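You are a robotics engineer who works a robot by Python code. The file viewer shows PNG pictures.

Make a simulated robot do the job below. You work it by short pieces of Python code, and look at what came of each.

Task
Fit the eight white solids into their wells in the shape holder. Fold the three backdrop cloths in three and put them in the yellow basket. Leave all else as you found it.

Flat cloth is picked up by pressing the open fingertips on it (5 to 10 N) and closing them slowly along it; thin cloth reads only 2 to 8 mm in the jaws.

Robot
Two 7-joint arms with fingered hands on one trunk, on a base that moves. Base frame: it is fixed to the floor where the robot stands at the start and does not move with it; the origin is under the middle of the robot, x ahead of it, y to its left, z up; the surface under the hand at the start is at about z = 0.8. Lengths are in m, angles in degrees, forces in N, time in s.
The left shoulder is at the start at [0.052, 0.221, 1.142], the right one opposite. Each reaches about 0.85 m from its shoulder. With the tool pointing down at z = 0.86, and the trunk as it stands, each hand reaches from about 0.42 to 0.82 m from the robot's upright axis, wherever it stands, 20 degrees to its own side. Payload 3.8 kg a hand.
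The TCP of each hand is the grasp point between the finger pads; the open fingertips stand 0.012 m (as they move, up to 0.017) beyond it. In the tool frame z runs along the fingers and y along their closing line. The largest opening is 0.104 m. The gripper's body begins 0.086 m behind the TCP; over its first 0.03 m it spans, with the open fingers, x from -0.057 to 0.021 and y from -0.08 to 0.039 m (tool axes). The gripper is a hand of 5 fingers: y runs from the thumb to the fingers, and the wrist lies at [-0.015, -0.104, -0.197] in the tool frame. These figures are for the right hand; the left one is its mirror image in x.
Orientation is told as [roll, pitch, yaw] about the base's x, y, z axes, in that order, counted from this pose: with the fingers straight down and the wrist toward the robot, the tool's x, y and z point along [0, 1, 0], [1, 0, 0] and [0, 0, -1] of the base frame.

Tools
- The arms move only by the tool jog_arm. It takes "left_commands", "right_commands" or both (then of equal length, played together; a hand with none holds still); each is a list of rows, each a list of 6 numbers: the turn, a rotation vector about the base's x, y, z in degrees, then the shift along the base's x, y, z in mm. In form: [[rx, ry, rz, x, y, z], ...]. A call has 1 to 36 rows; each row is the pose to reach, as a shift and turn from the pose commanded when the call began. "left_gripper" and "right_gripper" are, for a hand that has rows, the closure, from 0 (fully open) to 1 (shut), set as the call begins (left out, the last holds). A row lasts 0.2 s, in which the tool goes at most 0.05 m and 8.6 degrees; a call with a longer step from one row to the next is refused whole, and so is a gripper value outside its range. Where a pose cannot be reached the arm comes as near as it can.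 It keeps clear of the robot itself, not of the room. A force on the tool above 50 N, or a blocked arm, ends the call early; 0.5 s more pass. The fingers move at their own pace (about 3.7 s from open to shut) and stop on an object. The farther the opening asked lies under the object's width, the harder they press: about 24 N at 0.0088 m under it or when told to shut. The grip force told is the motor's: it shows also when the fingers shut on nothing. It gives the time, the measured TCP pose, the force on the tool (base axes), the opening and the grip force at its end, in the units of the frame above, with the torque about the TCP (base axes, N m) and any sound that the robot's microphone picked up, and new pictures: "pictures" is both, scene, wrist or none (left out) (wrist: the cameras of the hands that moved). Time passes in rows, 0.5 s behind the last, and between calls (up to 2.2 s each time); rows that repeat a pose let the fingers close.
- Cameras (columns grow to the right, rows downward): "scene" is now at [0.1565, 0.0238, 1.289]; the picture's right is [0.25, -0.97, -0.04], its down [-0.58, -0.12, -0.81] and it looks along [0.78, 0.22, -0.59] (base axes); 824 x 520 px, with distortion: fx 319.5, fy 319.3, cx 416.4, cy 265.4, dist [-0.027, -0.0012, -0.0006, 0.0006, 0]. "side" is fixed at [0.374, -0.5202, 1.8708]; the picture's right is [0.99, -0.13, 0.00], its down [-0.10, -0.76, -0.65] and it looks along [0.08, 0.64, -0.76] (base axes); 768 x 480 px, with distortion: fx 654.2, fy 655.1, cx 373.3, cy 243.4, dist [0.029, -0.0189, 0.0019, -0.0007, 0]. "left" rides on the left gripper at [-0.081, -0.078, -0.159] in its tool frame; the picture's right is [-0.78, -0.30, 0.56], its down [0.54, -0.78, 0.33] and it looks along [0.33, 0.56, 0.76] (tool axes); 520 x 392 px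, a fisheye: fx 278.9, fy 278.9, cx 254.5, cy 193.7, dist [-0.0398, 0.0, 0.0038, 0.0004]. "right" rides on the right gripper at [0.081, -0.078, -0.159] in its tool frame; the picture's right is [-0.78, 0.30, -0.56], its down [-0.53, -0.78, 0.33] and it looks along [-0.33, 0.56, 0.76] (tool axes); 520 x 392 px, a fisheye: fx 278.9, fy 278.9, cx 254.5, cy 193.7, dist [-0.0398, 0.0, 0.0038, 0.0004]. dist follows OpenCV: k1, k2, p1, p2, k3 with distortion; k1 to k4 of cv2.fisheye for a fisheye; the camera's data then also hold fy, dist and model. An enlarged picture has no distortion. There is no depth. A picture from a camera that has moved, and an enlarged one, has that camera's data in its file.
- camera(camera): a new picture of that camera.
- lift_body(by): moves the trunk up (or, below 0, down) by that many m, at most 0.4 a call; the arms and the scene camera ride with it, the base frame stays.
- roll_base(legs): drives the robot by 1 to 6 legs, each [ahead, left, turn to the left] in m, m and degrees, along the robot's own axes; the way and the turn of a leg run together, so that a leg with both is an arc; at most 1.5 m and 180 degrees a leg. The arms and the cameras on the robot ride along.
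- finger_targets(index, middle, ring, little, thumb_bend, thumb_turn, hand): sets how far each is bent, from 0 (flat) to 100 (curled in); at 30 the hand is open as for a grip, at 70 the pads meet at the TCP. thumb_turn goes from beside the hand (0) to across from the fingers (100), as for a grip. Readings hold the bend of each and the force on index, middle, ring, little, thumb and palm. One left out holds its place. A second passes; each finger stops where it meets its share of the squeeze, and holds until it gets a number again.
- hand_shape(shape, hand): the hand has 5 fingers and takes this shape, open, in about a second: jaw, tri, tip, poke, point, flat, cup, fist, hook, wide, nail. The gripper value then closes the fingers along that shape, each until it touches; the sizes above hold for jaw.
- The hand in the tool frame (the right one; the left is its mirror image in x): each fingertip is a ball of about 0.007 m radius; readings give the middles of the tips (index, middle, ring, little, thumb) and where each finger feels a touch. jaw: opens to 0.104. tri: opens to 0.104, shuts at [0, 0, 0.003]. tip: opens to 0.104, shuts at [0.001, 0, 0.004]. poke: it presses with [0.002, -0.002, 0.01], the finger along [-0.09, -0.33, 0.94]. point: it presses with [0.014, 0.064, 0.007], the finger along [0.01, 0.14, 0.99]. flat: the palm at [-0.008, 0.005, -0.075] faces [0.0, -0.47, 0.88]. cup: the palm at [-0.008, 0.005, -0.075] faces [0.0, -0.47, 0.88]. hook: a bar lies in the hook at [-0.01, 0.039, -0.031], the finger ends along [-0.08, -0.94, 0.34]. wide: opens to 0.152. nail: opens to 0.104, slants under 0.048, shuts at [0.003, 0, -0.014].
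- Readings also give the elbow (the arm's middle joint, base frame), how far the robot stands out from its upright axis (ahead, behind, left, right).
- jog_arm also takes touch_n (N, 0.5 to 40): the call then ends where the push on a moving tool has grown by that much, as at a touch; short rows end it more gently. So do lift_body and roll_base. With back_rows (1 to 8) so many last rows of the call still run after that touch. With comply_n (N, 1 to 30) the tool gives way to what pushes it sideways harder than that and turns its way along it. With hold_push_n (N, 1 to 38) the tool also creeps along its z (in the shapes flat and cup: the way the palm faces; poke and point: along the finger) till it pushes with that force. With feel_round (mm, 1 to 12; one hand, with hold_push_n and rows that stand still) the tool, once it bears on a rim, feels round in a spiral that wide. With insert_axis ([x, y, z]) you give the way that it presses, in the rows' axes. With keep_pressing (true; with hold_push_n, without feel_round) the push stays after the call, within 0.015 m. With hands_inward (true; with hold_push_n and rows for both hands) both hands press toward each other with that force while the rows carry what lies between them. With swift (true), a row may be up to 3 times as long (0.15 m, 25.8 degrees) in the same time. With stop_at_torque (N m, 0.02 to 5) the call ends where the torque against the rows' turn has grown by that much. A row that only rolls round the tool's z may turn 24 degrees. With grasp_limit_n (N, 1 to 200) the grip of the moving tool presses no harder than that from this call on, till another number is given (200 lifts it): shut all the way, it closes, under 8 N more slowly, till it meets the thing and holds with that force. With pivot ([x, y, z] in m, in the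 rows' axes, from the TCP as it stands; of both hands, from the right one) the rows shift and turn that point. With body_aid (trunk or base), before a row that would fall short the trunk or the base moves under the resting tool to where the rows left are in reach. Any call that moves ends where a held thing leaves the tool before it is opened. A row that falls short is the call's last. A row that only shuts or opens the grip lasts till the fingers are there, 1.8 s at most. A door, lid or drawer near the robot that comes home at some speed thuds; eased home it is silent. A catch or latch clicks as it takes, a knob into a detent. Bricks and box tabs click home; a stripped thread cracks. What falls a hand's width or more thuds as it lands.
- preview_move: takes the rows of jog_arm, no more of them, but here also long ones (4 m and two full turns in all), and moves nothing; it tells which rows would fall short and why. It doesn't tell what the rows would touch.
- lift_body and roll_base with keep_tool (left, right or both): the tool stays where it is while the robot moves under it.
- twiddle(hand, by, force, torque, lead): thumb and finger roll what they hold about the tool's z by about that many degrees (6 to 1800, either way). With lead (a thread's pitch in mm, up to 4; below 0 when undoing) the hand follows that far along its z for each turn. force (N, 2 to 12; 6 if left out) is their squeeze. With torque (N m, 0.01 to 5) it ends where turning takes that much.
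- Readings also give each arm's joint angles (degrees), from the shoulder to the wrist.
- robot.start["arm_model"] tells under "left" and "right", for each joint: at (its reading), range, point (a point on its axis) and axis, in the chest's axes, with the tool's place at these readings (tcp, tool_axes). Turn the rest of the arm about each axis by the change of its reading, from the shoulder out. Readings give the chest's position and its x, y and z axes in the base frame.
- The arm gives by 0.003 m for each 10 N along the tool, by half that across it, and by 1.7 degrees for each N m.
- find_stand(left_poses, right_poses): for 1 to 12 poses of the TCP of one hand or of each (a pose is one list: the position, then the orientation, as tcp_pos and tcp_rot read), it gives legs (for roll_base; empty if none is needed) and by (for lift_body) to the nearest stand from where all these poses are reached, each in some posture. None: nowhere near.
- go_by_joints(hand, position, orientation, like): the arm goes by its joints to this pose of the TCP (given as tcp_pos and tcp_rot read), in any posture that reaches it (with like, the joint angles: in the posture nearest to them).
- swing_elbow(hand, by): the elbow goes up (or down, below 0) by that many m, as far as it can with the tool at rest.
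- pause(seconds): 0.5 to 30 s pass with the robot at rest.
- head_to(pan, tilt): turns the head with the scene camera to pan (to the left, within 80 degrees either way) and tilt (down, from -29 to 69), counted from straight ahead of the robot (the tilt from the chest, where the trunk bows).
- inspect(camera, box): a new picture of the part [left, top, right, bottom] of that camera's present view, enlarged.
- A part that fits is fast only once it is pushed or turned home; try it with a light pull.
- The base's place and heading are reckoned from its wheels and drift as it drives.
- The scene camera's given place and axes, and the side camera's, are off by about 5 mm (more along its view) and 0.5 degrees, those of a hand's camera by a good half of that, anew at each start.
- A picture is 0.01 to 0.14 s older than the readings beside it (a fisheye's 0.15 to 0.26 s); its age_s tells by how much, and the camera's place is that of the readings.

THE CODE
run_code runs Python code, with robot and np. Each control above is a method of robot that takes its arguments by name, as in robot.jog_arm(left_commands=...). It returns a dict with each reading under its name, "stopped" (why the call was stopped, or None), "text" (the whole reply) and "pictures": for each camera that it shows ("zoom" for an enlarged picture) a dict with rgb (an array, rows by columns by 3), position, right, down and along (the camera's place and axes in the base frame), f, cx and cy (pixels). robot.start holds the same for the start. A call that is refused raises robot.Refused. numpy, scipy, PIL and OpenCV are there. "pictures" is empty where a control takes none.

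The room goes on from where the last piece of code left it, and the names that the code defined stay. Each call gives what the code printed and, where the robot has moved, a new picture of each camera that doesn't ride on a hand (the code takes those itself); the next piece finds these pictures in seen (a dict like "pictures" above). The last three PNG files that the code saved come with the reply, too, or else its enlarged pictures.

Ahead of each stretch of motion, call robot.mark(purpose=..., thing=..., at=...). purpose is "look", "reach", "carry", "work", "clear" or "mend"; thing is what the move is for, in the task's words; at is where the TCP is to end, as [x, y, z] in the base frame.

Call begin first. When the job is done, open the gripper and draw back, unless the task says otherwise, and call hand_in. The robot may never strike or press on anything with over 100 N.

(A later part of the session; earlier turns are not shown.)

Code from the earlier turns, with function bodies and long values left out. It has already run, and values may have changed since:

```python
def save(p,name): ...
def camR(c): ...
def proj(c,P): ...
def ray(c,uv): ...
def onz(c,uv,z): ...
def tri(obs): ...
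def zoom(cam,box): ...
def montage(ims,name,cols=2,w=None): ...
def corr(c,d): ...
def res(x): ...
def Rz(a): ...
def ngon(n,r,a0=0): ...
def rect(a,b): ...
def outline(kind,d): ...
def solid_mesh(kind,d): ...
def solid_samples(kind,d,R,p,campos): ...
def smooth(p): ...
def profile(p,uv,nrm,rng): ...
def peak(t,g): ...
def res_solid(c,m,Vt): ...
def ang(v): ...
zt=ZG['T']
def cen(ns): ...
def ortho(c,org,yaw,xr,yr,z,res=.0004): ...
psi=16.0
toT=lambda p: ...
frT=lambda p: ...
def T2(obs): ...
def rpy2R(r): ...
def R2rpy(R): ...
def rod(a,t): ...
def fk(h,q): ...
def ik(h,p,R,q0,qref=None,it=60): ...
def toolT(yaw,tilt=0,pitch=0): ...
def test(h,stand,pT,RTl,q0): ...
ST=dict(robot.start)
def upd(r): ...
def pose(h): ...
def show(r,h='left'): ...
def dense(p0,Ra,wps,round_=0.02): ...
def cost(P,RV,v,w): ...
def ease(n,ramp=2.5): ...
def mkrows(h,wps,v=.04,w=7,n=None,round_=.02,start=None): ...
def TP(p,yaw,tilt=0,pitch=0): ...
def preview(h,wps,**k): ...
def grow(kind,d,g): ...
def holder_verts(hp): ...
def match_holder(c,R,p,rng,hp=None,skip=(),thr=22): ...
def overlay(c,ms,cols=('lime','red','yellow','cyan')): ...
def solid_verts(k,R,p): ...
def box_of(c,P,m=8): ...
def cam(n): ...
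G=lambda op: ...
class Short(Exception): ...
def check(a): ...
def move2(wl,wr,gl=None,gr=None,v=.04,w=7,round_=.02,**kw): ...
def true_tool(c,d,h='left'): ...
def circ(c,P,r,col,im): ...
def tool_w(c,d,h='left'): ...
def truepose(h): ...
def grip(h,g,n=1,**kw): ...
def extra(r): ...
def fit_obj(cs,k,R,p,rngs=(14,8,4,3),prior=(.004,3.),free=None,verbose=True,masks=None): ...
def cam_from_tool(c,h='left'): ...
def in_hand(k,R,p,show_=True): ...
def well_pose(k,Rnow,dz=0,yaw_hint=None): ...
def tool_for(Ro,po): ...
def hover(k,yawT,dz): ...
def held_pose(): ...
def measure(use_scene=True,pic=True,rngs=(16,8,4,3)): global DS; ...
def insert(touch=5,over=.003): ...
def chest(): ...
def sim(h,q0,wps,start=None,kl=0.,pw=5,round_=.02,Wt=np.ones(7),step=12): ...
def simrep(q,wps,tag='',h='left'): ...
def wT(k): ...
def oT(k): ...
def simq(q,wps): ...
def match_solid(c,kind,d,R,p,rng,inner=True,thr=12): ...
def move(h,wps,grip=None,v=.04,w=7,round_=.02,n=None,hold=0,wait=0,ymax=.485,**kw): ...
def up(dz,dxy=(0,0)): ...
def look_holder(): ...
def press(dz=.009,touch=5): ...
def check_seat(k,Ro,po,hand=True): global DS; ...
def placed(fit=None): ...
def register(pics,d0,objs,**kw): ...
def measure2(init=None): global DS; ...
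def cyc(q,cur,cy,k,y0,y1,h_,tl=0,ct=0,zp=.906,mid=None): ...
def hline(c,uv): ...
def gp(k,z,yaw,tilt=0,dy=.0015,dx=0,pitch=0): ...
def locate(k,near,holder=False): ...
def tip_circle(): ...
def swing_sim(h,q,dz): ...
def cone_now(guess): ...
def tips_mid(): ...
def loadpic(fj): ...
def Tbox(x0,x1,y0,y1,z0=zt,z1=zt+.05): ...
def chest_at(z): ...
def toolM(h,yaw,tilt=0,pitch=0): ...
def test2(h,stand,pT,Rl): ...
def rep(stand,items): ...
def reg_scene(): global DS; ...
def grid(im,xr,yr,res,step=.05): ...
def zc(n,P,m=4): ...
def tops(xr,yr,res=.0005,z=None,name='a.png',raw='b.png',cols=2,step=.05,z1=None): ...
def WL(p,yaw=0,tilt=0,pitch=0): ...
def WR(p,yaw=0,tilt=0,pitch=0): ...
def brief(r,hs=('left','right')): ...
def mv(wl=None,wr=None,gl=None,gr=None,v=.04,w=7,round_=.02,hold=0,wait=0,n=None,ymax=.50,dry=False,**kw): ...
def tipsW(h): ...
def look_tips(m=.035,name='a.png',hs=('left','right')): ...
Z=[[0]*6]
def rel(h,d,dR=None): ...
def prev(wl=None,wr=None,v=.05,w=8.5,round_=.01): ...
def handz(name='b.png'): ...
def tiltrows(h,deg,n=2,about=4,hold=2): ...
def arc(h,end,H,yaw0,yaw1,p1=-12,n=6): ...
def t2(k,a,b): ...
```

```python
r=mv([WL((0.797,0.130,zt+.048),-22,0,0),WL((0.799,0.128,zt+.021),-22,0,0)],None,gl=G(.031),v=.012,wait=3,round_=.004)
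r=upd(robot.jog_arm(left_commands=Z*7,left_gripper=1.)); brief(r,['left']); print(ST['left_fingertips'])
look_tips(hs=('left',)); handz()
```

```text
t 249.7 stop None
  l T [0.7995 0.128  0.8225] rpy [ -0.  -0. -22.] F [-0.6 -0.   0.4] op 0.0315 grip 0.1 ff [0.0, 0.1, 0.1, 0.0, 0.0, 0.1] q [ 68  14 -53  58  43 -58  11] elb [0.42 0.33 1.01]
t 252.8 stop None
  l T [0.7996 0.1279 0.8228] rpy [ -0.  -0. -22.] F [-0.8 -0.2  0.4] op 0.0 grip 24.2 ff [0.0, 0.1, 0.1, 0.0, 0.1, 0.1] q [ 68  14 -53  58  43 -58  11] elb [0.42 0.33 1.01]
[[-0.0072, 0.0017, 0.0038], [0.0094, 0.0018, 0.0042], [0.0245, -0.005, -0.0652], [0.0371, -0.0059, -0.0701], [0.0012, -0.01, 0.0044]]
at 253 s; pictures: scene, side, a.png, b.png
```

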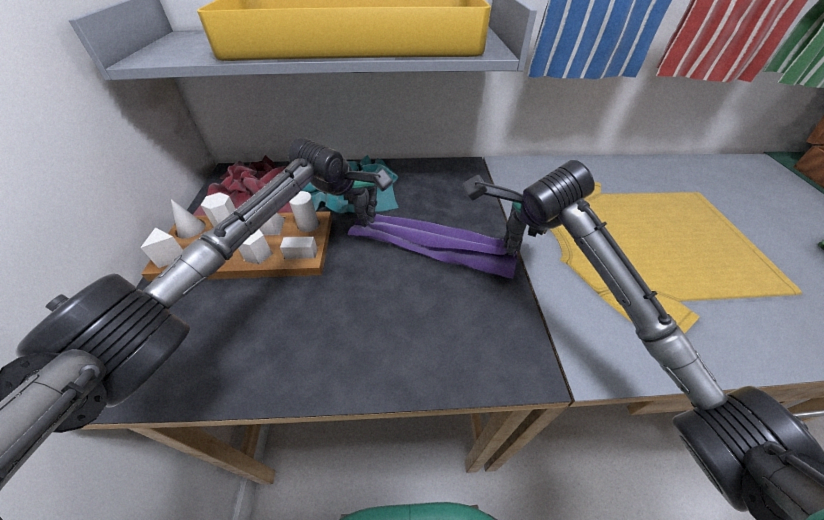

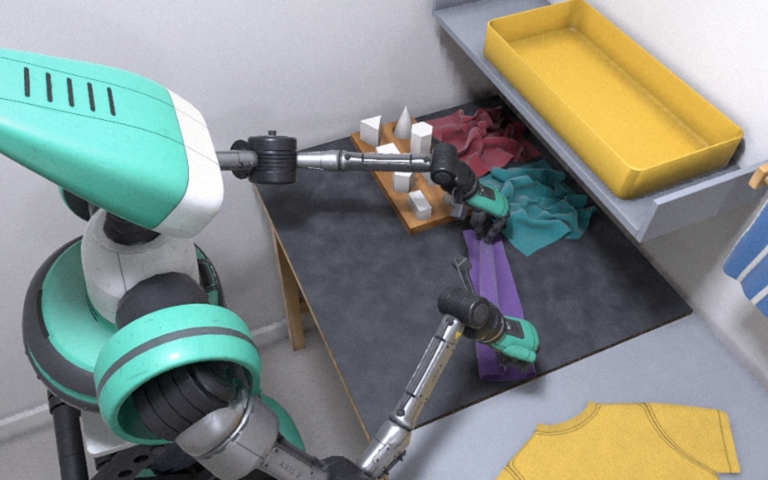

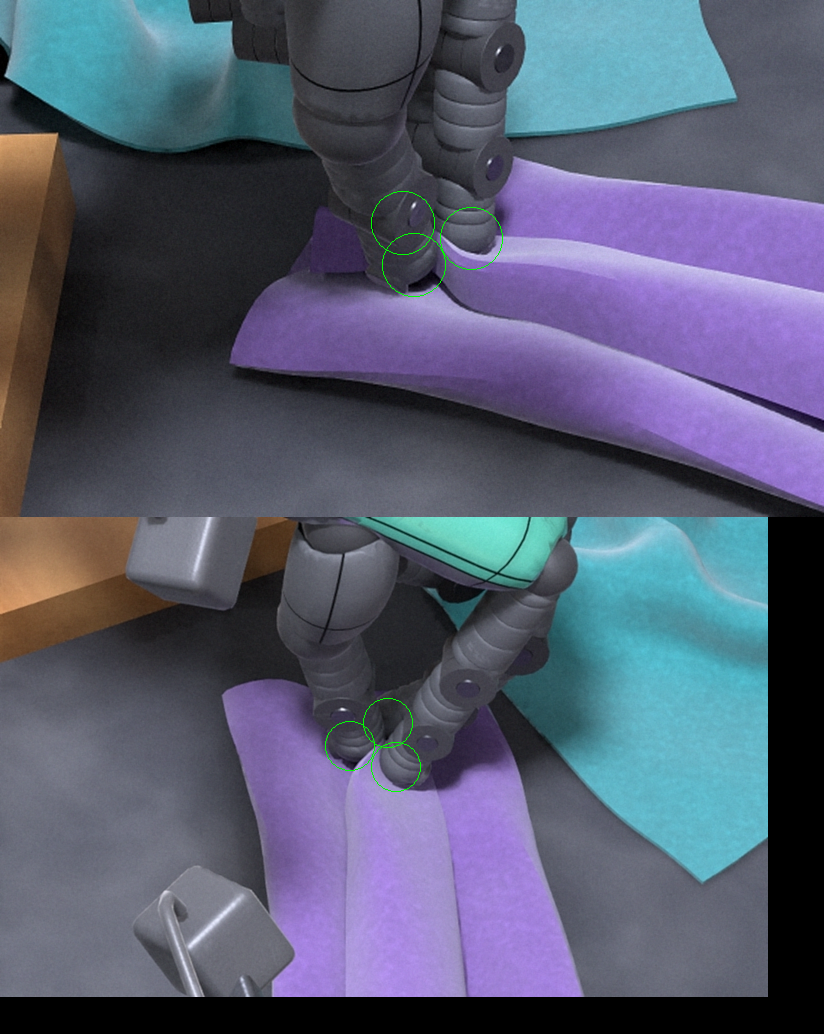

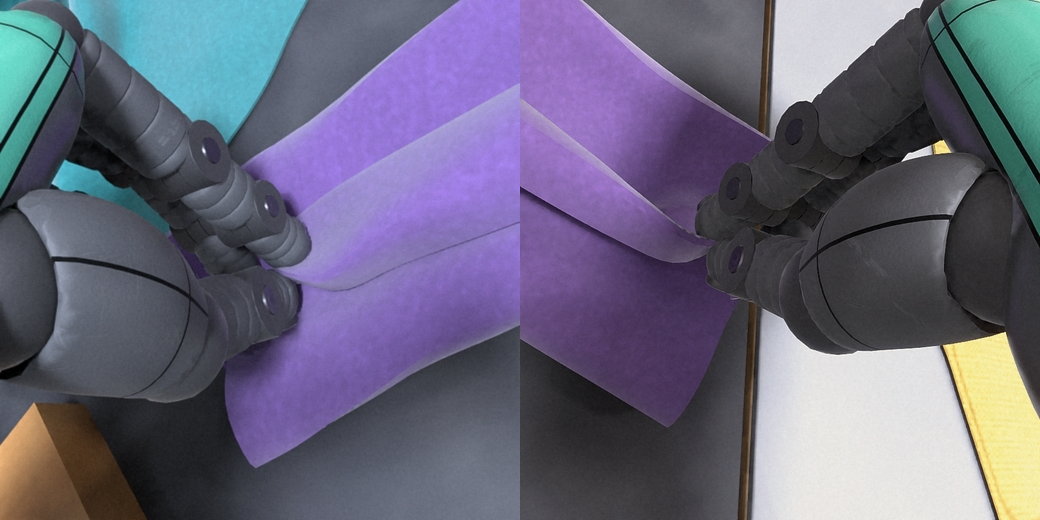

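```python
wl=[WL((0.775,0.136,0.862),-20),WL((0.735,0.144,0.866),-19),WL((0.690,0.151,0.845),-18,0,4),WL((0.650,0.155,0.824),-16,0,6)]
wr=[WR((0.660,-0.147,0.866),17),WR((0.630,-0.143,0.866),16),WR((0.595,-0.139,0.845),16,0,4),WR((0.560,-0.136,0.826),15,0,6)]
r=mv(wl,wr,v=.016,w=4,round_=.008)
cs=tops((0.52,0.87),(-0.22,0.21),.0005,z=zt+.004,z1=zt+.04)
```

```text
t 256.0 stop None
  l T [0.6501 0.1546 0.8241] rpy [ -0.  -6. -16.] F [-0.3  0.1 -0.1] op 0.0 grip 24.3 ff [0.0, 0.0, 0.0, 0.0, 0.0, 0.1] q [ 48  39 -53 110  27 -67  40] elb [0.32 0.45 0.96]
  r T [ 0.5601 -0.1366  0.8256] rpy [  0.  -6. -15.] F [-0.3 -0.3  0.2] op 0.0 grip 23.9 ff [0.1, 0.1, 0.0, 0.1, 0.1, 0.0] q [ 13  39 -25 132   4 -89  54] elb [ 0.21 -0.33  0.91]
at 256 s; pictures: scene, side, a.png, b.png
```

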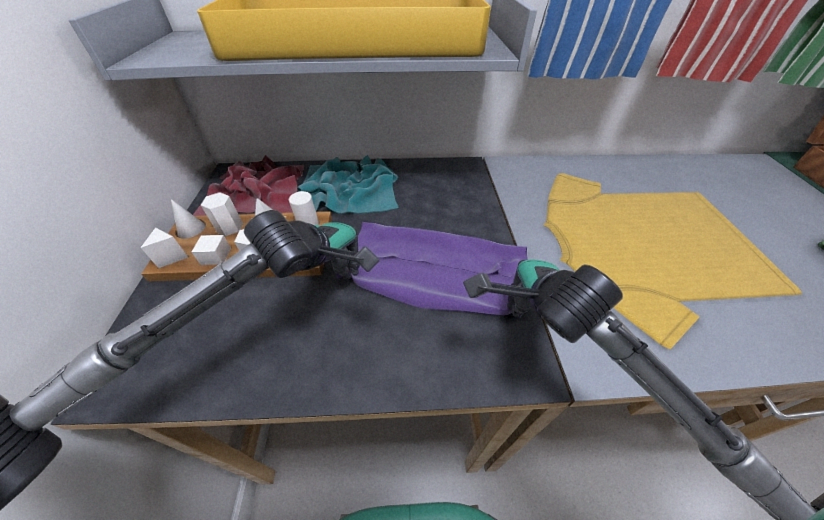

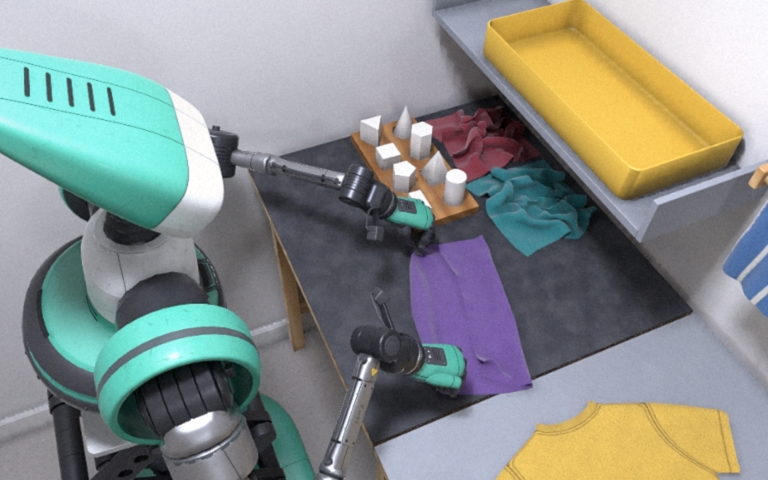

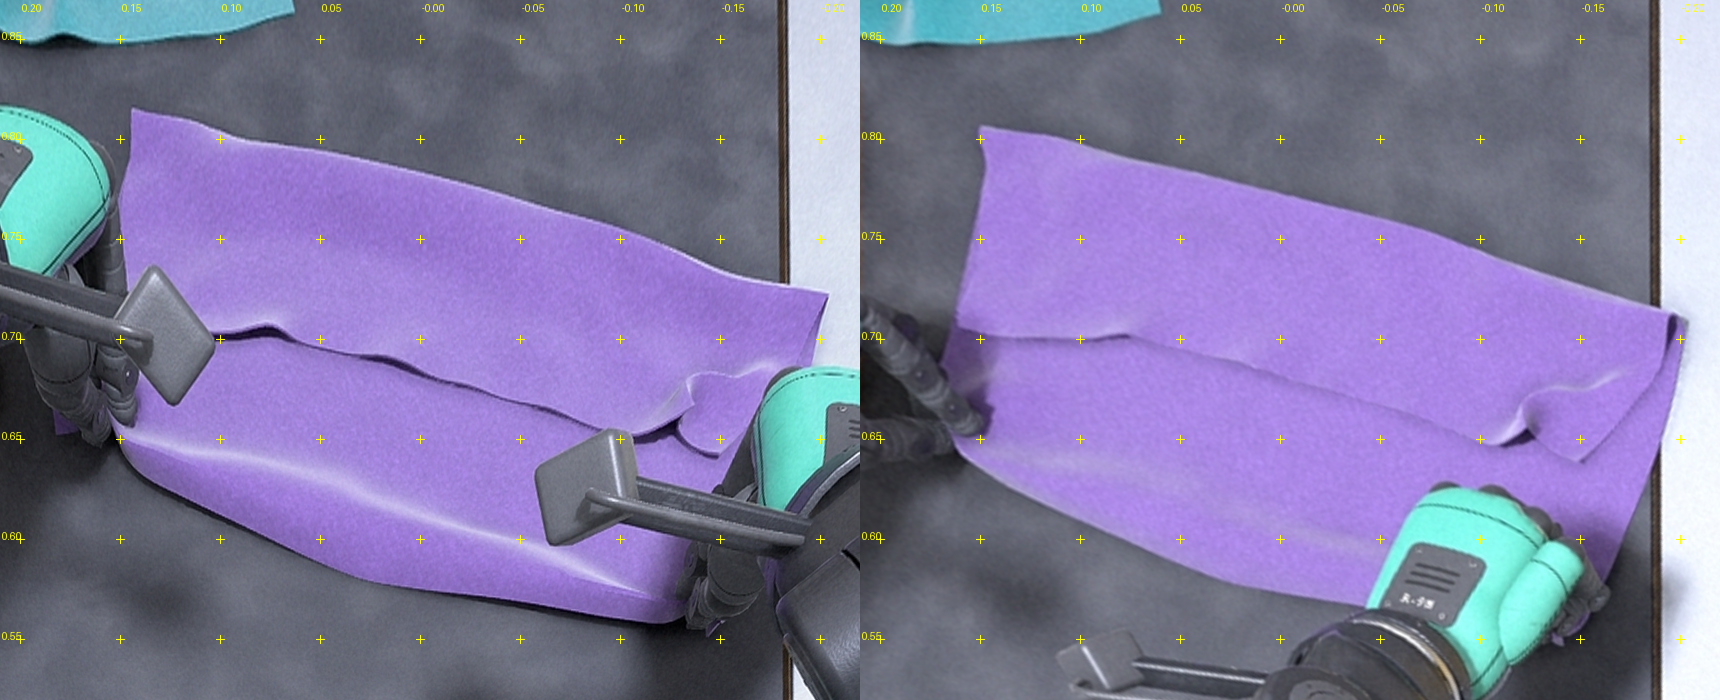

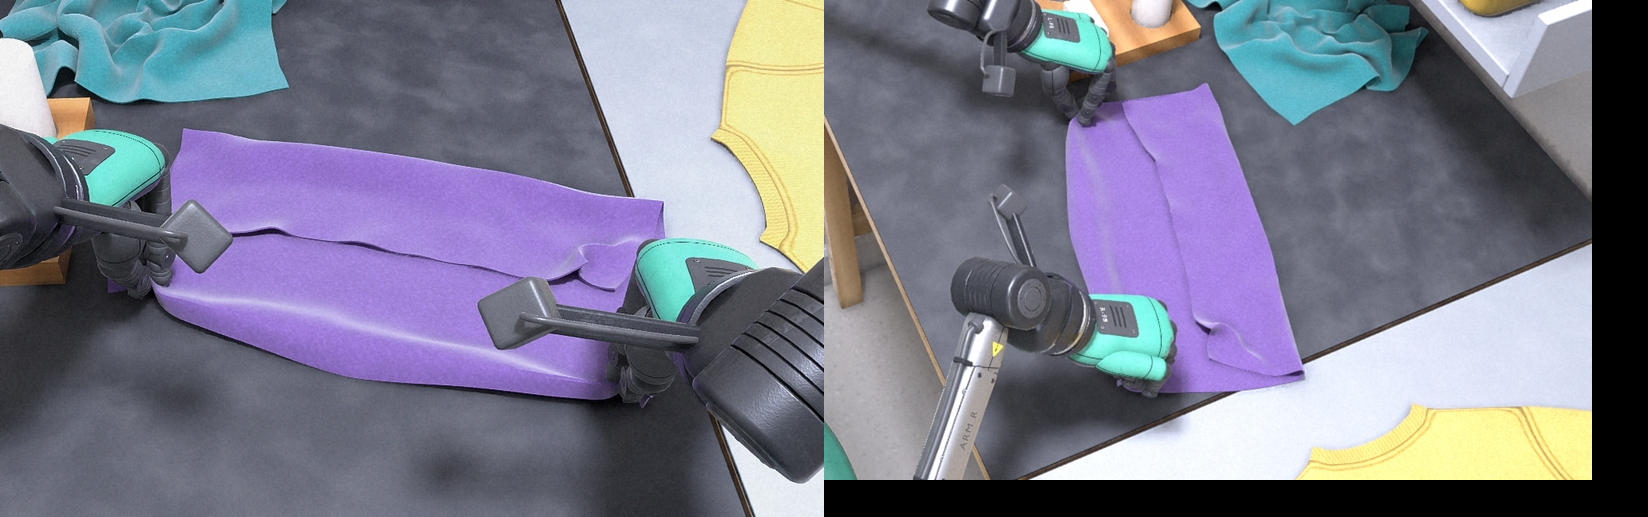

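```python
robot.mark(purpose='clear',thing='purple backdrop cloth',at=frT([0.68,0.13,0.86]).tolist())
a=mv([rel('left',[-.003,.001,-.005])],[rel('right',[-.003,.001,-.006])],gl=G(.036),gr=G(.036),n=2,hold=4)
r=mv([rel('left',[0,0,.03]),rel('left',[.02,-.015,.045])],[rel('right',[0,0,.03]),rel('right',[.03,.0,.045])],v=.02,round_=.006)
cs=tops((0.52,0.87),(-0.22,0.21),.0005,z=zt+.003,z1=zt+.04); montage([cam('left')['rgb'],cam('right')['rgb']],'c.png')
```

```text
t 257.3 stop None
  l T [0.647  0.1558 0.8188] rpy [ -0.  -6. -16.] F [-0.3  0.2  0.3] op 0.0352 grip 0.1 ff [0.1, 0.1, 0.1, 0.1, 0.0, 0.0] q [ 47  39 -53 110  27 -66  40] elb [0.32 0.45 0.96]
  r T [ 0.5571 -0.1352  0.8204] rpy [  0.  -6. -15.] F [-0.3 -0.2  0.4] op 0.0359 grip 0.2 ff [0.0, 0.0, 0.0, 0.0, 0.0, 0.0] q [ 12  39 -25 133   2 -88  55] elb [ 0.2  -0.33  0.91]
t 258.8 stop None
  l T [0.6671 0.1416 0.8637] rpy [  0.  -6. -16.] F [-0.2  0.3  0.3] op 0.0352 grip 0.1 ff [0.0, 0.1, 0.0, 0.1, 0.0, 0.0] q [ 54  35 -52 107  31 -72  39] elb [0.35 0.43 0.97]
  r T [ 0.5862 -0.1349  0.8653] rpy [ -0.  -6. -15.] F [-0.2 -0.4  0.2] op 0.0359 grip 0.0 ff [0.0, 0.0, 0.0, 0.0, 0.0, 0.0] q [ 22  36 -24 130   7 -95  50] elb [ 0.24 -0.32  0.91]
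at 259 s; pictures: scene, side, a.png, b.png, c.png
```

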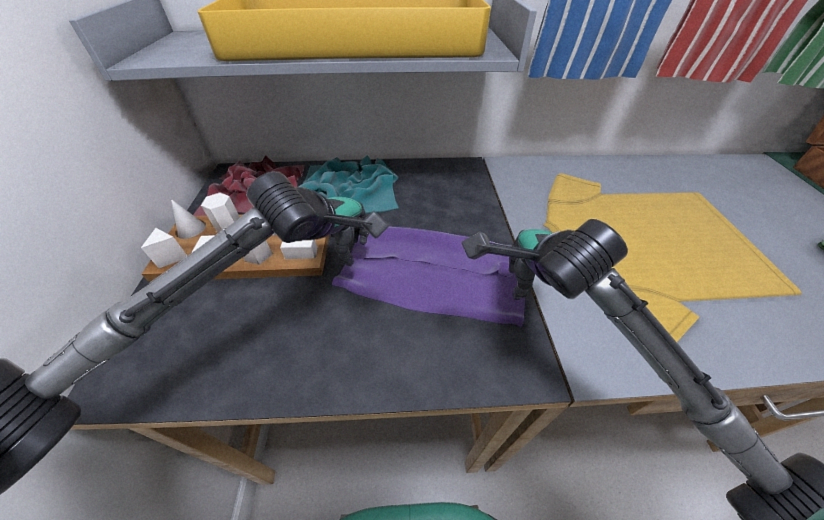

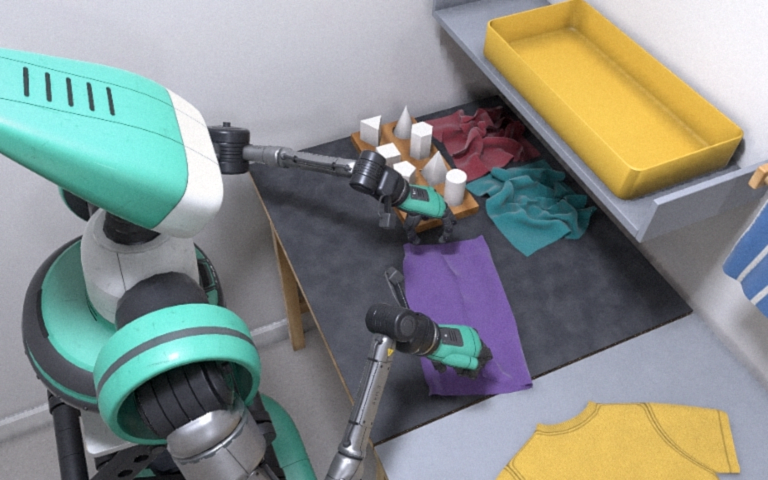

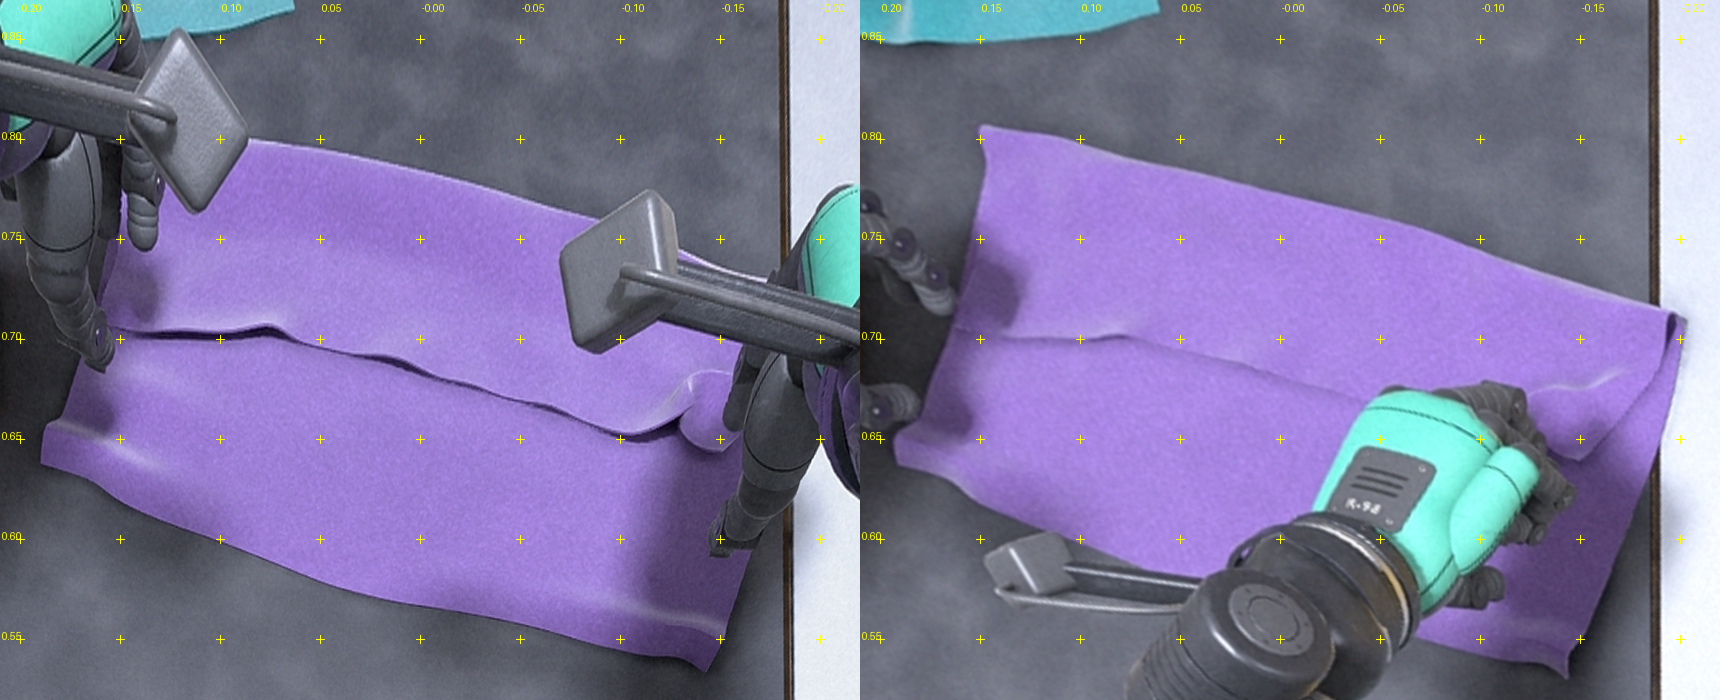

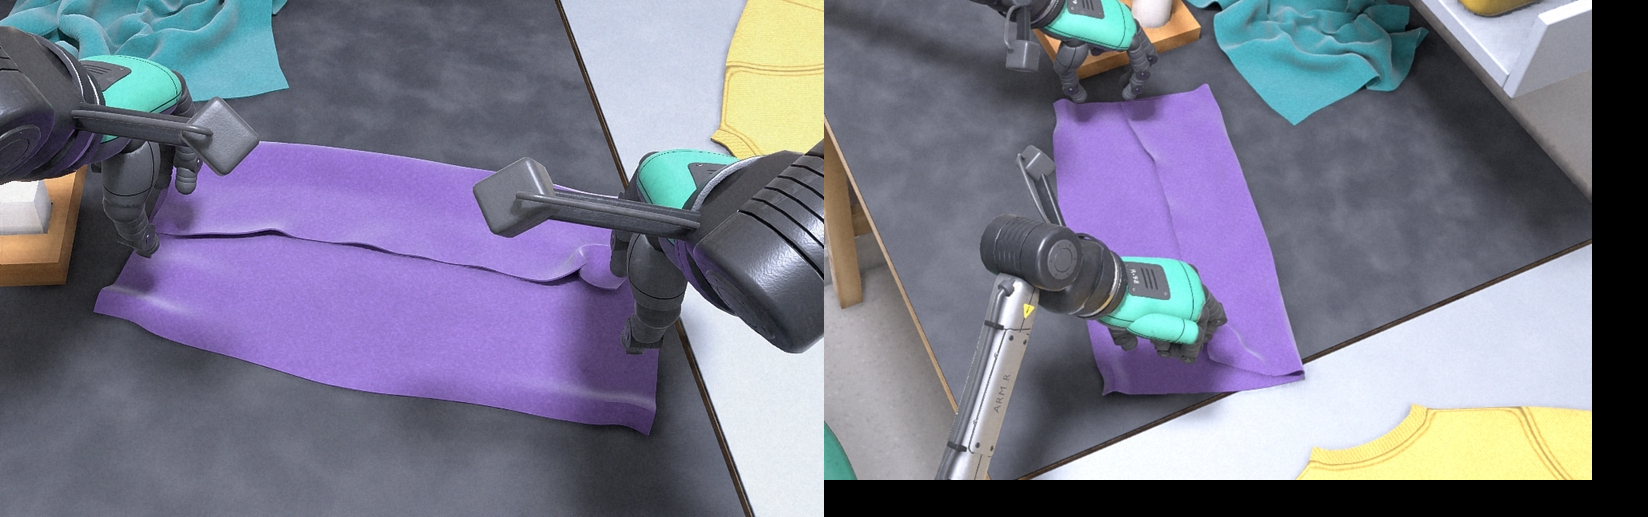

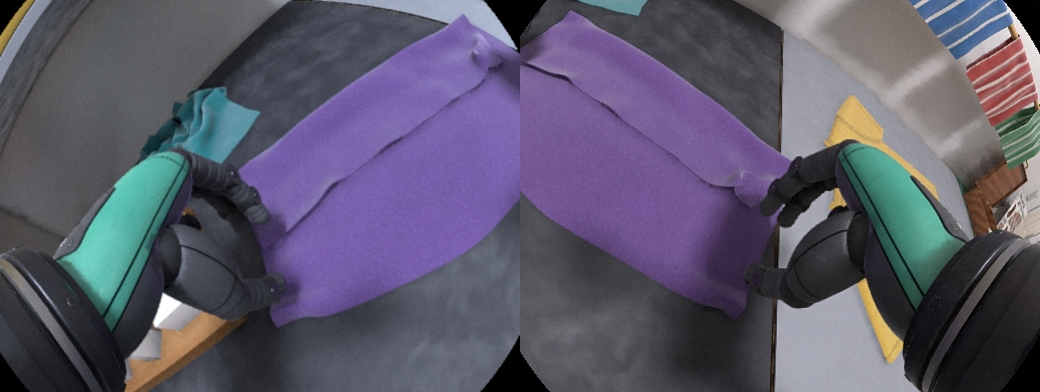

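```python
robot.mark(purpose='reach',thing='purple backdrop cloth (second fold line)',at=frT([0.707,0.121,0.816]).tolist())
pL=np.array([0.707,0.121,zt+.0185]); pR=np.array([0.645,-0.101,zt+.020])
r=mv([WL(pL+[-.004,0,.028],-20,0,1),WL(pL,-20,0,.5)],[WR(pR+[-.004,0,.028],10,0,1),WR(pR,10,0,.5)],gl=G(.037),gr=G(.037),v=.02,round_=.006)
r=upd(robot.jog_arm(left_commands=Z*3,right_commands=Z*3,hold_push_n=7)); brief(r)
look_tips(); handz()
```

```text
t 260.7 stop None
  l T [0.7066 0.1205 0.8195] rpy [  0.  -1. -20.] F [-0.4  0.3  0.1] op 0.0361 grip 0.1 ff [0.0, 0.0, 0.1, 0.0, 0.0, 0.1] q [ 57  26 -55  89  35 -67  29] elb [0.37 0.39 0.97]
  r T [ 0.6462 -0.1014  0.8211] rpy [  0.  -1. -10.] F [-0.2 -0.5  0.2] op 0.0373 grip 0.1 ff [0.0, 0.0, 0.0, 0.0, 0.0, 0.1] q [ 32  28 -30 111  11 -88  45] elb [ 0.29 -0.28  0.91]
t 261.8 stop None
  l T [0.7064 0.1202 0.8137] rpy [  0.  -1. -20.] F [0.2 0.4 4.1] op 0.0363 grip 0.1 ff [0.0, 0.1, 0.0, 0.0, 0.5, 0.0] q [ 57  26 -55  89  34 -66  29] elb [0.37 0.39 0.97]
  r T [ 0.6461 -0.1014  0.8156] rpy [  0.  -1. -10.] F [-0.6 -0.8  4.4] op 0.0375 grip 0.0 ff [0.0, 0.0, 0.0, 0.0, 0.0, 0.0] q [ 31  28 -30 111  10 -86  45] elb [ 0.29 -0.28  0.91]
at 262 s; pictures: scene, side, a.png, b.png
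```

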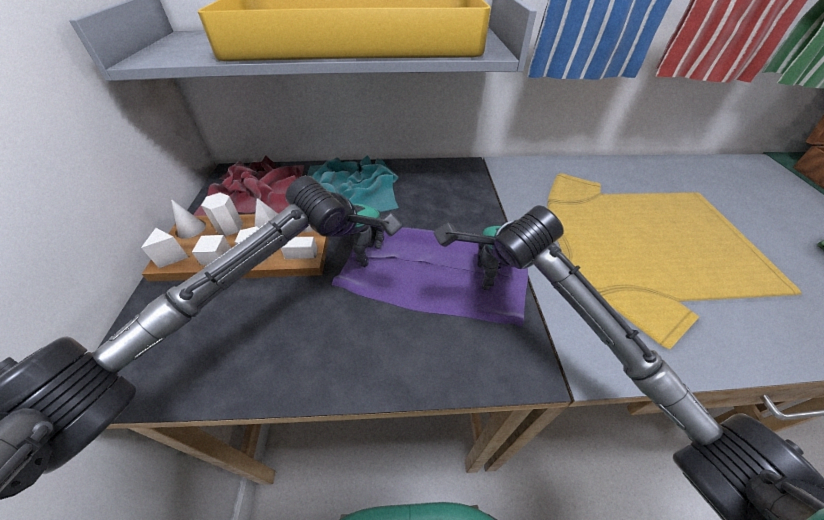

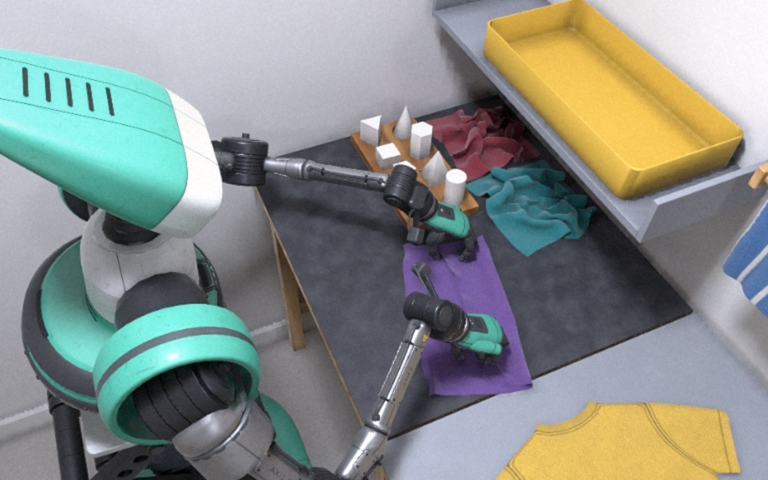

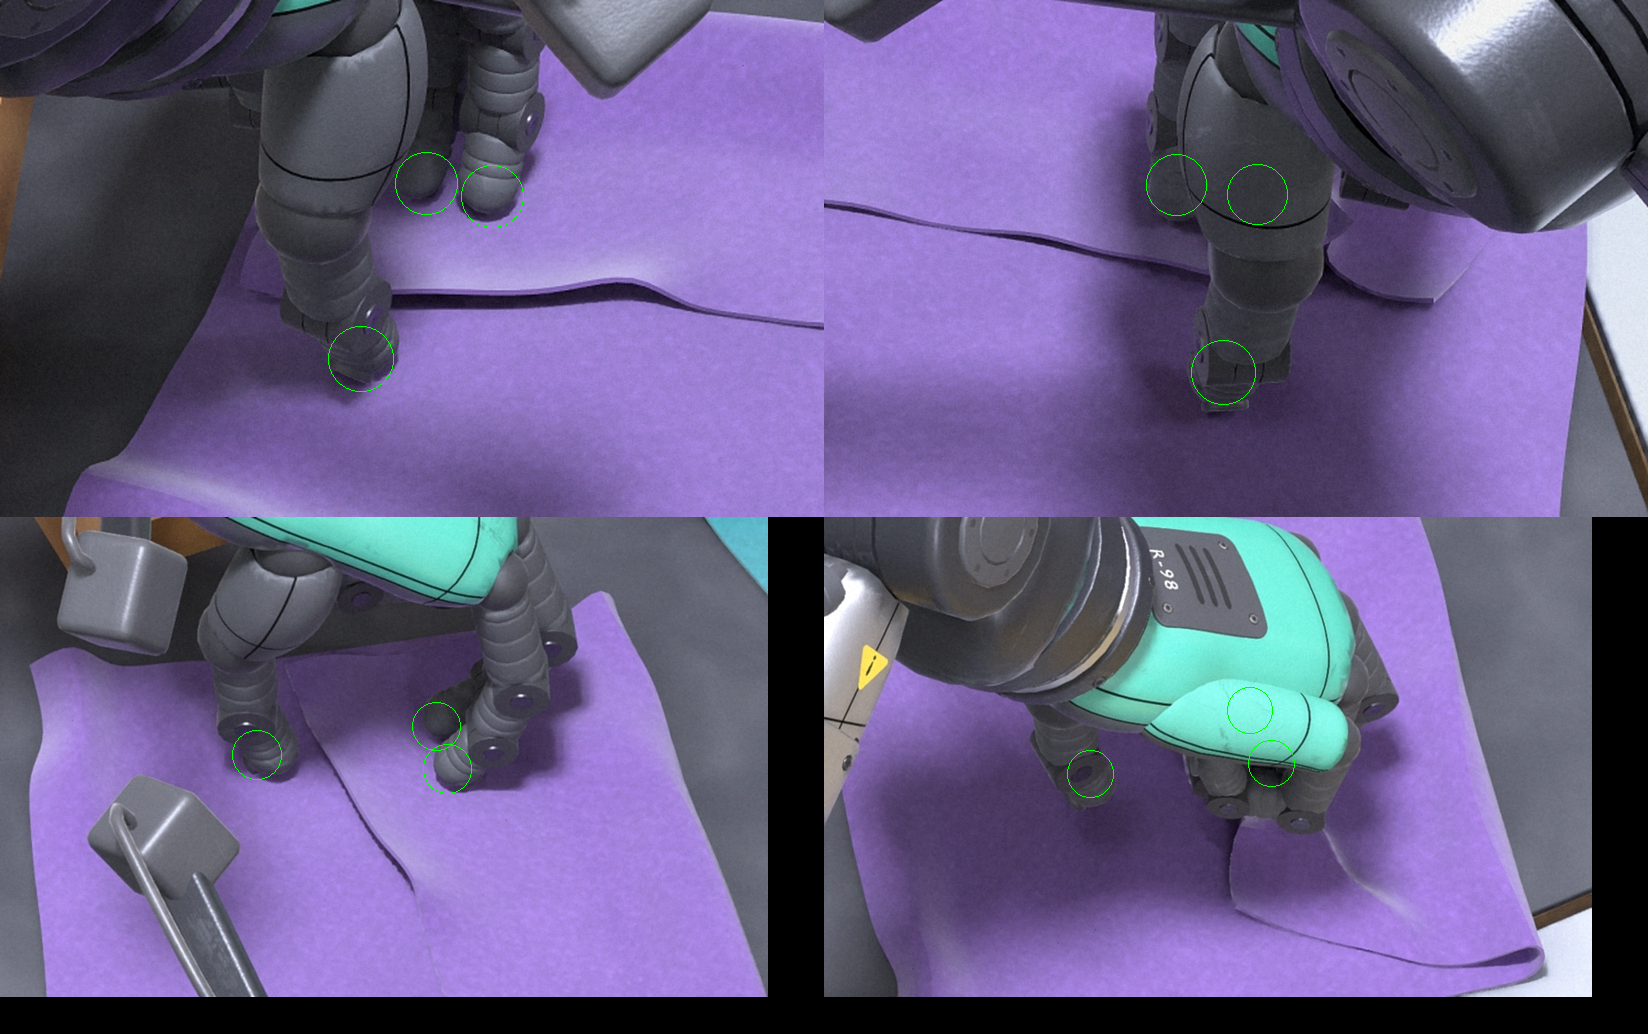

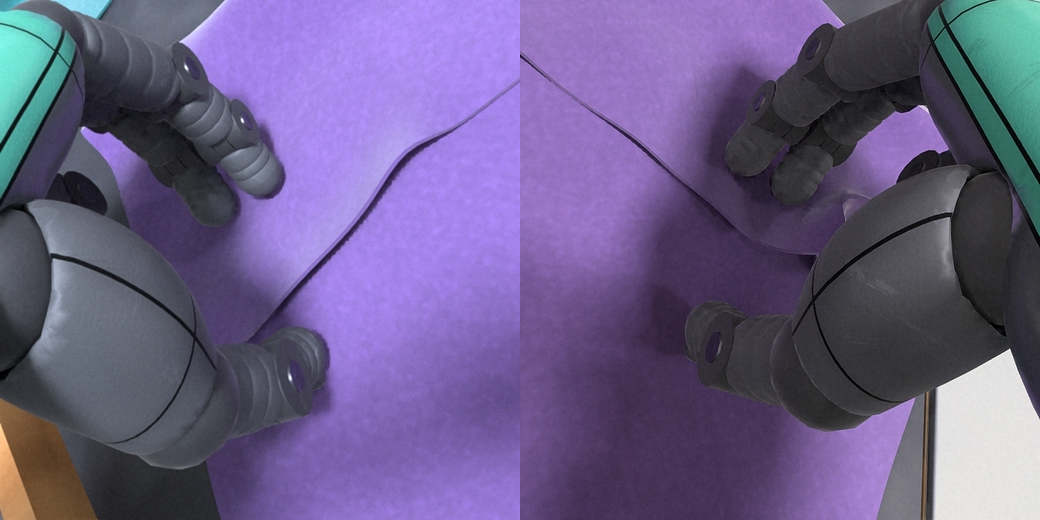

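```python
r=upd(robot.jog_arm(left_commands=Z*2,right_commands=Z*2,hold_push_n=8)); brief(r)
r=upd(robot.jog_arm(left_commands=Z*7,right_commands=Z*7,left_gripper=1.,right_gripper=1.,hold_push_n=7)); brief(r)
look_tips(m=.05); handz(); print(ST['left_fingertips'],ST['right_fingertips'])
```

```text
t 262.7 stop None
  l T [0.7065 0.1202 0.8136] rpy [  0.  -1. -20.] F [-0.1  0.8  6.9] op 0.037 grip 0.0 ff [0.0, 0.1, 0.0, 0.1, 1.3, 0.0] q [ 57  26 -55  89  34 -66  29] elb [0.37 0.39 0.97]
  r T [ 0.6463 -0.1015  0.8157] rpy [  0.  -1. -10.] F [-0.6 -1.   8. ] op 0.0368 grip 0.1 ff [0.0, 0.1, 0.1, 0.1, 0.1, 0.0] q [ 31  28 -30 111  10 -86  45] elb [ 0.29 -0.28  0.91]
t 266.5 stop None
  l T [0.7062 0.1189 0.8141] rpy [ -0.  -1. -20.] F [-0.2 -1.1  7.9] op 0.0 grip 24.0 ff [0.0, 0.1, 0.0, 0.0, 1.5, 0.0] q [ 57  26 -55  89  34 -66  29] elb [0.37 0.39 0.97]
  r T [ 0.6451 -0.1009  0.8171] rpy [  0.  -1. -10.] F [0.1 0.9 6.8] op 0.0 grip 24.2 ff [0.0, 0.0, 0.0, 0.0, 0.1, 0.0] q [ 31  28 -30 111  10 -87  45] elb [ 0.29 -0.28  0.91]
[[-0.0097, 0.0018, 0.0041], [0.0084, 0.0027, 0.0034], [0.0239, -0.0038, -0.0658], [0.0374, -0.0056, -0.0698], [-0.0004, -0.0115, 0.0046]] [[0.0082, 0.0009, 0.0044], [-0.0084, 0.0016, 0.0024], [-0.025, -0.0039, -0.067], [-0.0371, -0.0052, -0.0713], [0.0001, -0.009, 0.0039]]
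at 267 s; pictures: scene, side, a.png, b.png
```

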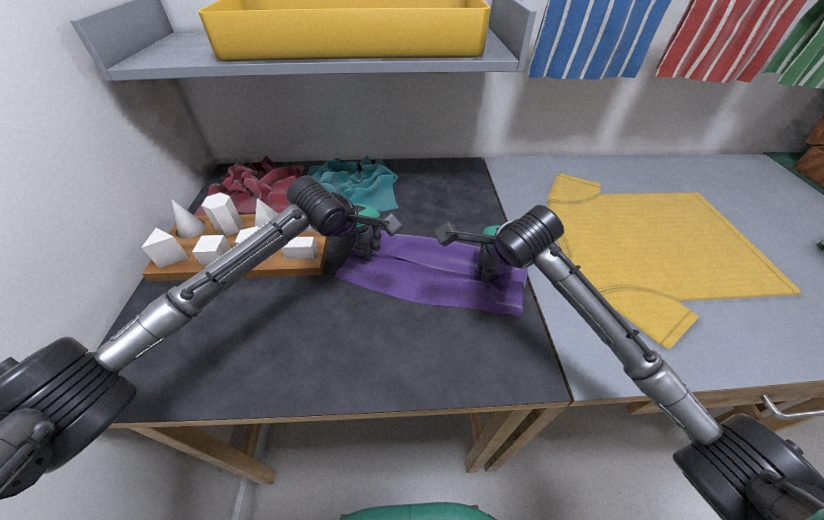

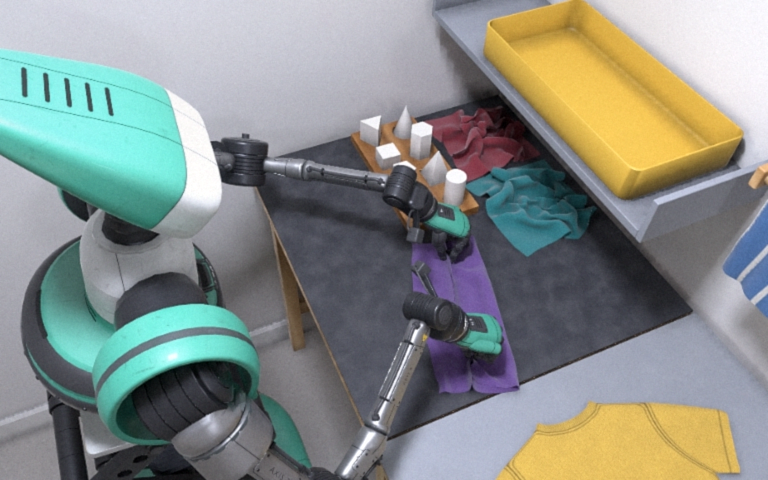

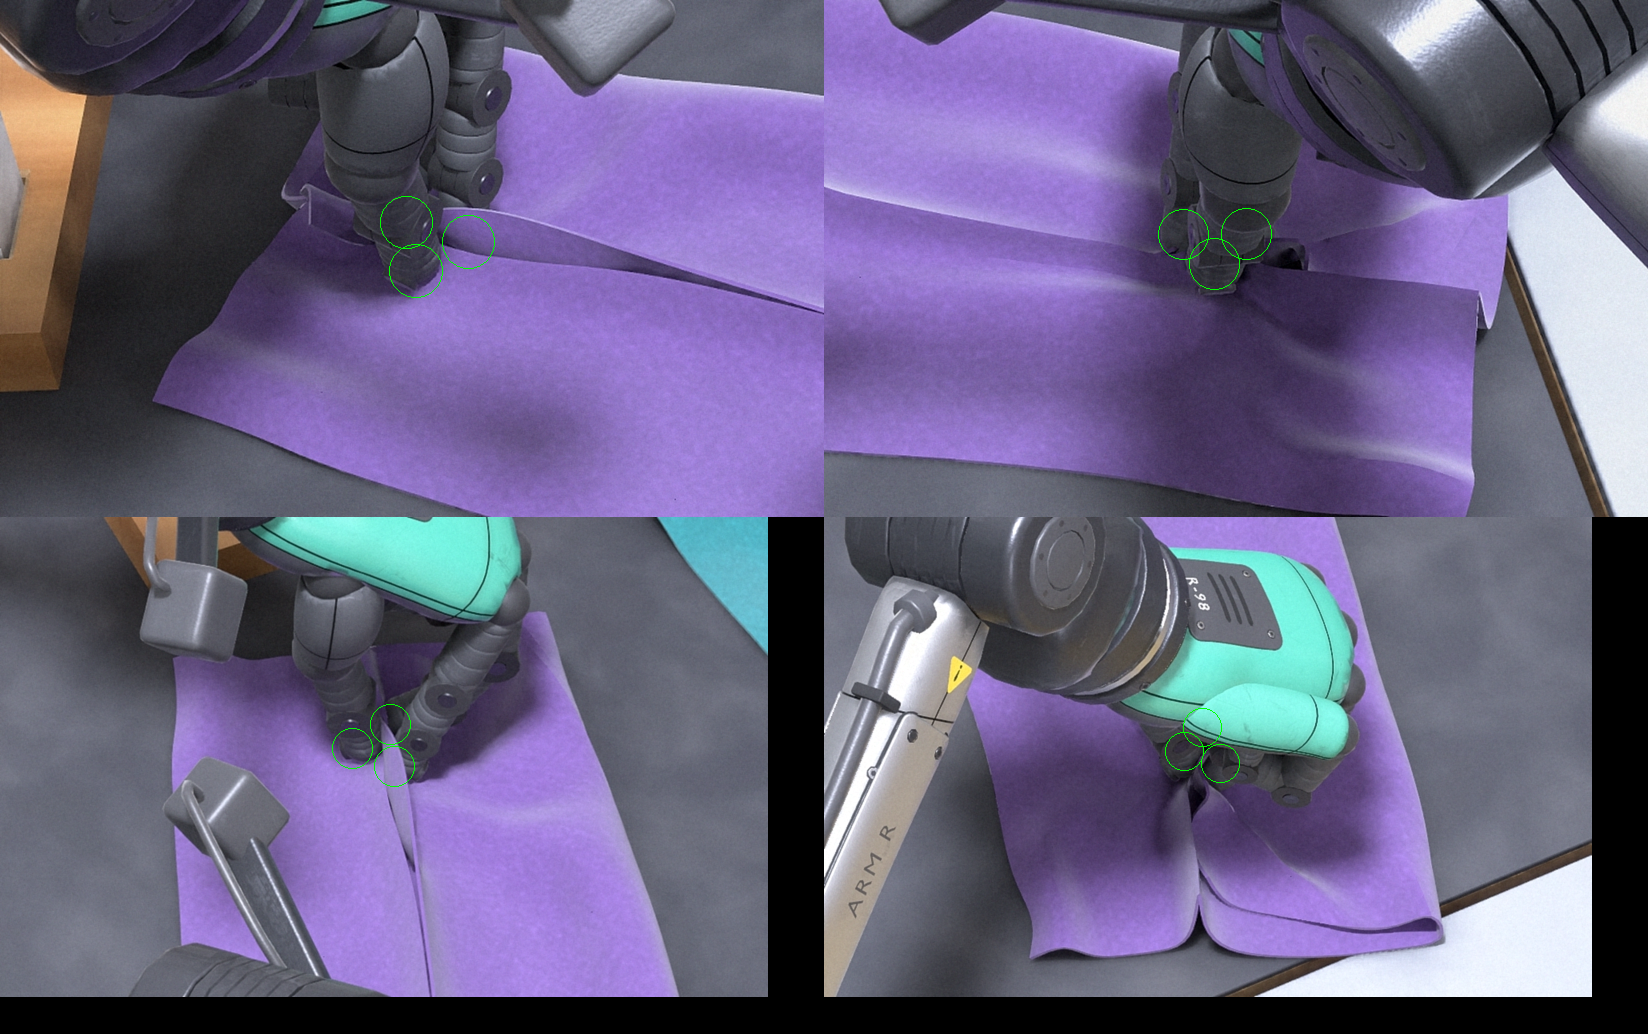

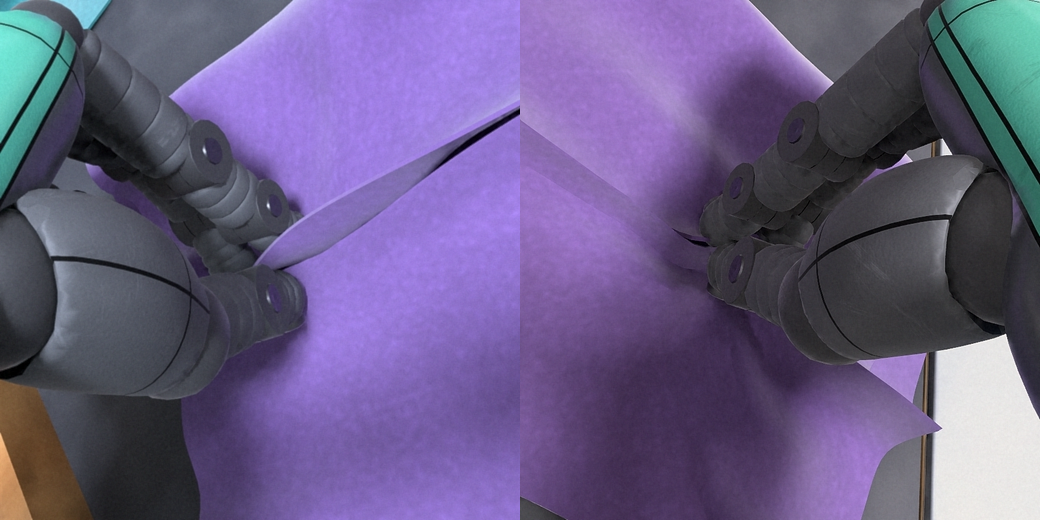

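```python
c=zc('side',Tbox(.86,1.10,-.11,.37,1.11,1.19)); cb=c
xr,yr=(.85,1.12),(-.13,.39)
montage([grid(ortho(c,[0,0],psi,xr,yr,z,.0006),xr,yr,.0006) for z in (1.114,1.182)],'a.png',1)
for st in ([0.205,0.10,0,1.15],[0.205,0.10,0,1.25]):
  rep(st,[(nm+h[0],h,(x,y,z),(-6,0,p)) for nm,x,z,p in [('pre',0.80,1.30,35),('over',0.95,1.305,45),('far',1.05,1.28,45),('touch',1.05,1.21,42),('end',0.96,1.135,20),('end10',0.955,1.135,10)] for h,y in (('left',.256),('right',.028))])
```

```text
[0.205, 0.1, 0, 1.15]
  prel       left  [ 84.  20. -20. 103.  26. -97.  22.] err 0.0000 elbow [0.53 0.41 1.1 ]
  prer       right [ 89.  13. -30.  99.  20. -97.  30.] err 0.0000 elbow [ 0.54 -0.17  1.12]
  overl      left  [ 87.  10. -17.  73.  15. -65.  11.] err 0.0000 elbow [0.55 0.36 1.11]
  overr      right [ 91.   6. -29.  69.  12. -65.  23.] err 0.0000 elbow [ 0.55 -0.14  1.13]
  farl       left  [104.   0. -13.  26.  15. -39.  -0.] err 0.0000 elbow [0.54 0.32 1.2 ]
  farr       right [114.  -7. -48.   8.  36. -30.  16.] err 0.0039 elbow [ 0.53 -0.06  1.24]
  touchl     left  [ 92.   3. -16.  39.  15. -42.   4.] err 0.0000 elbow [0.55 0.33 1.14]
  touchr     right [ 97.  -4. -25.  30.  10. -39.  17.] err 0.0000 elbow [ 0.55 -0.09  1.17]
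  endl       left  [ 81.   8. -19.  63.  18. -75.   9.] err 0.0000 elbow [0.54 0.35 1.09]
  endr       right [ 86.   3. -29.  58.  17. -73.  19.] err 0.0000 elbow [ 0.55 -0.12  1.11]
  end10l     left  [ 90.   5. -18.  49.  19. -81.   6.] err 0.0000 elbow [0.55 0.34 1.13]
  end10r     right [ 95.  -2. -27.  42.  20. -78.  14.] err 0.0000 elbow [ 0.55 -0.1   1.15]
[0.205, 0.1, 0, 1.25]
  prel       left  [ 59.  17. -16. 109.  17. -87.  18.] err 0.0000 elbow [0.48 0.4  1.12]
  prer       right [ 64.  11. -27. 106.  10. -88.  27.] err 0.0000 elbow [ 0.49 -0.17  1.13]
  overl      left  [ 68.  10. -17.  75.  12. -55.  12.] err 0.0000 elbow [0.5  0.36 1.15]
  overr      right [ 72.   6. -29.  71.   6. -55.  25.] err 0.0000 elbow [ 0.51 -0.14  1.17]
  farl       left  [ 92.  -1. -11.  19.  15. -26.  -4.] err 0.0002 elbow [0.52 0.31 1.27]
  farr       right [ 98. -10. -11.   7.  -2. -20.  14.] err 0.0082 elbow [ 0.51 -0.07  1.3 ]
  touchl     left  [ 83.   0. -14.  24.  16. -26.  -2.] err 0.0001 elbow [0.52 0.32 1.23]
  touchr     right [ 92.  -9. -12.   8.  -4. -19.  16.] err 0.0055 elbow [ 0.51 -0.07  1.27]
  endl       left  [ 67.   7. -19.  57.  16. -62.   7.] err 0.0000 elbow [0.5  0.35 1.15]
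  endr       right [ 72.   2. -29.  52.  14. -60.  19.] err 0.0000 elbow [ 0.51 -0.12  1.17]
  end10l     left  [ 76.   3. -17.  43.  16. -68.   4.] err 0.0000 elbow [0.51 0.33 1.2 ]
  end10r     right [ 81.  -4. -26.  35.  16. -65.  13.] err 0.0000 elbow [ 0.52 -0.09  1.22]
at 267 s; pictures: a.png
```

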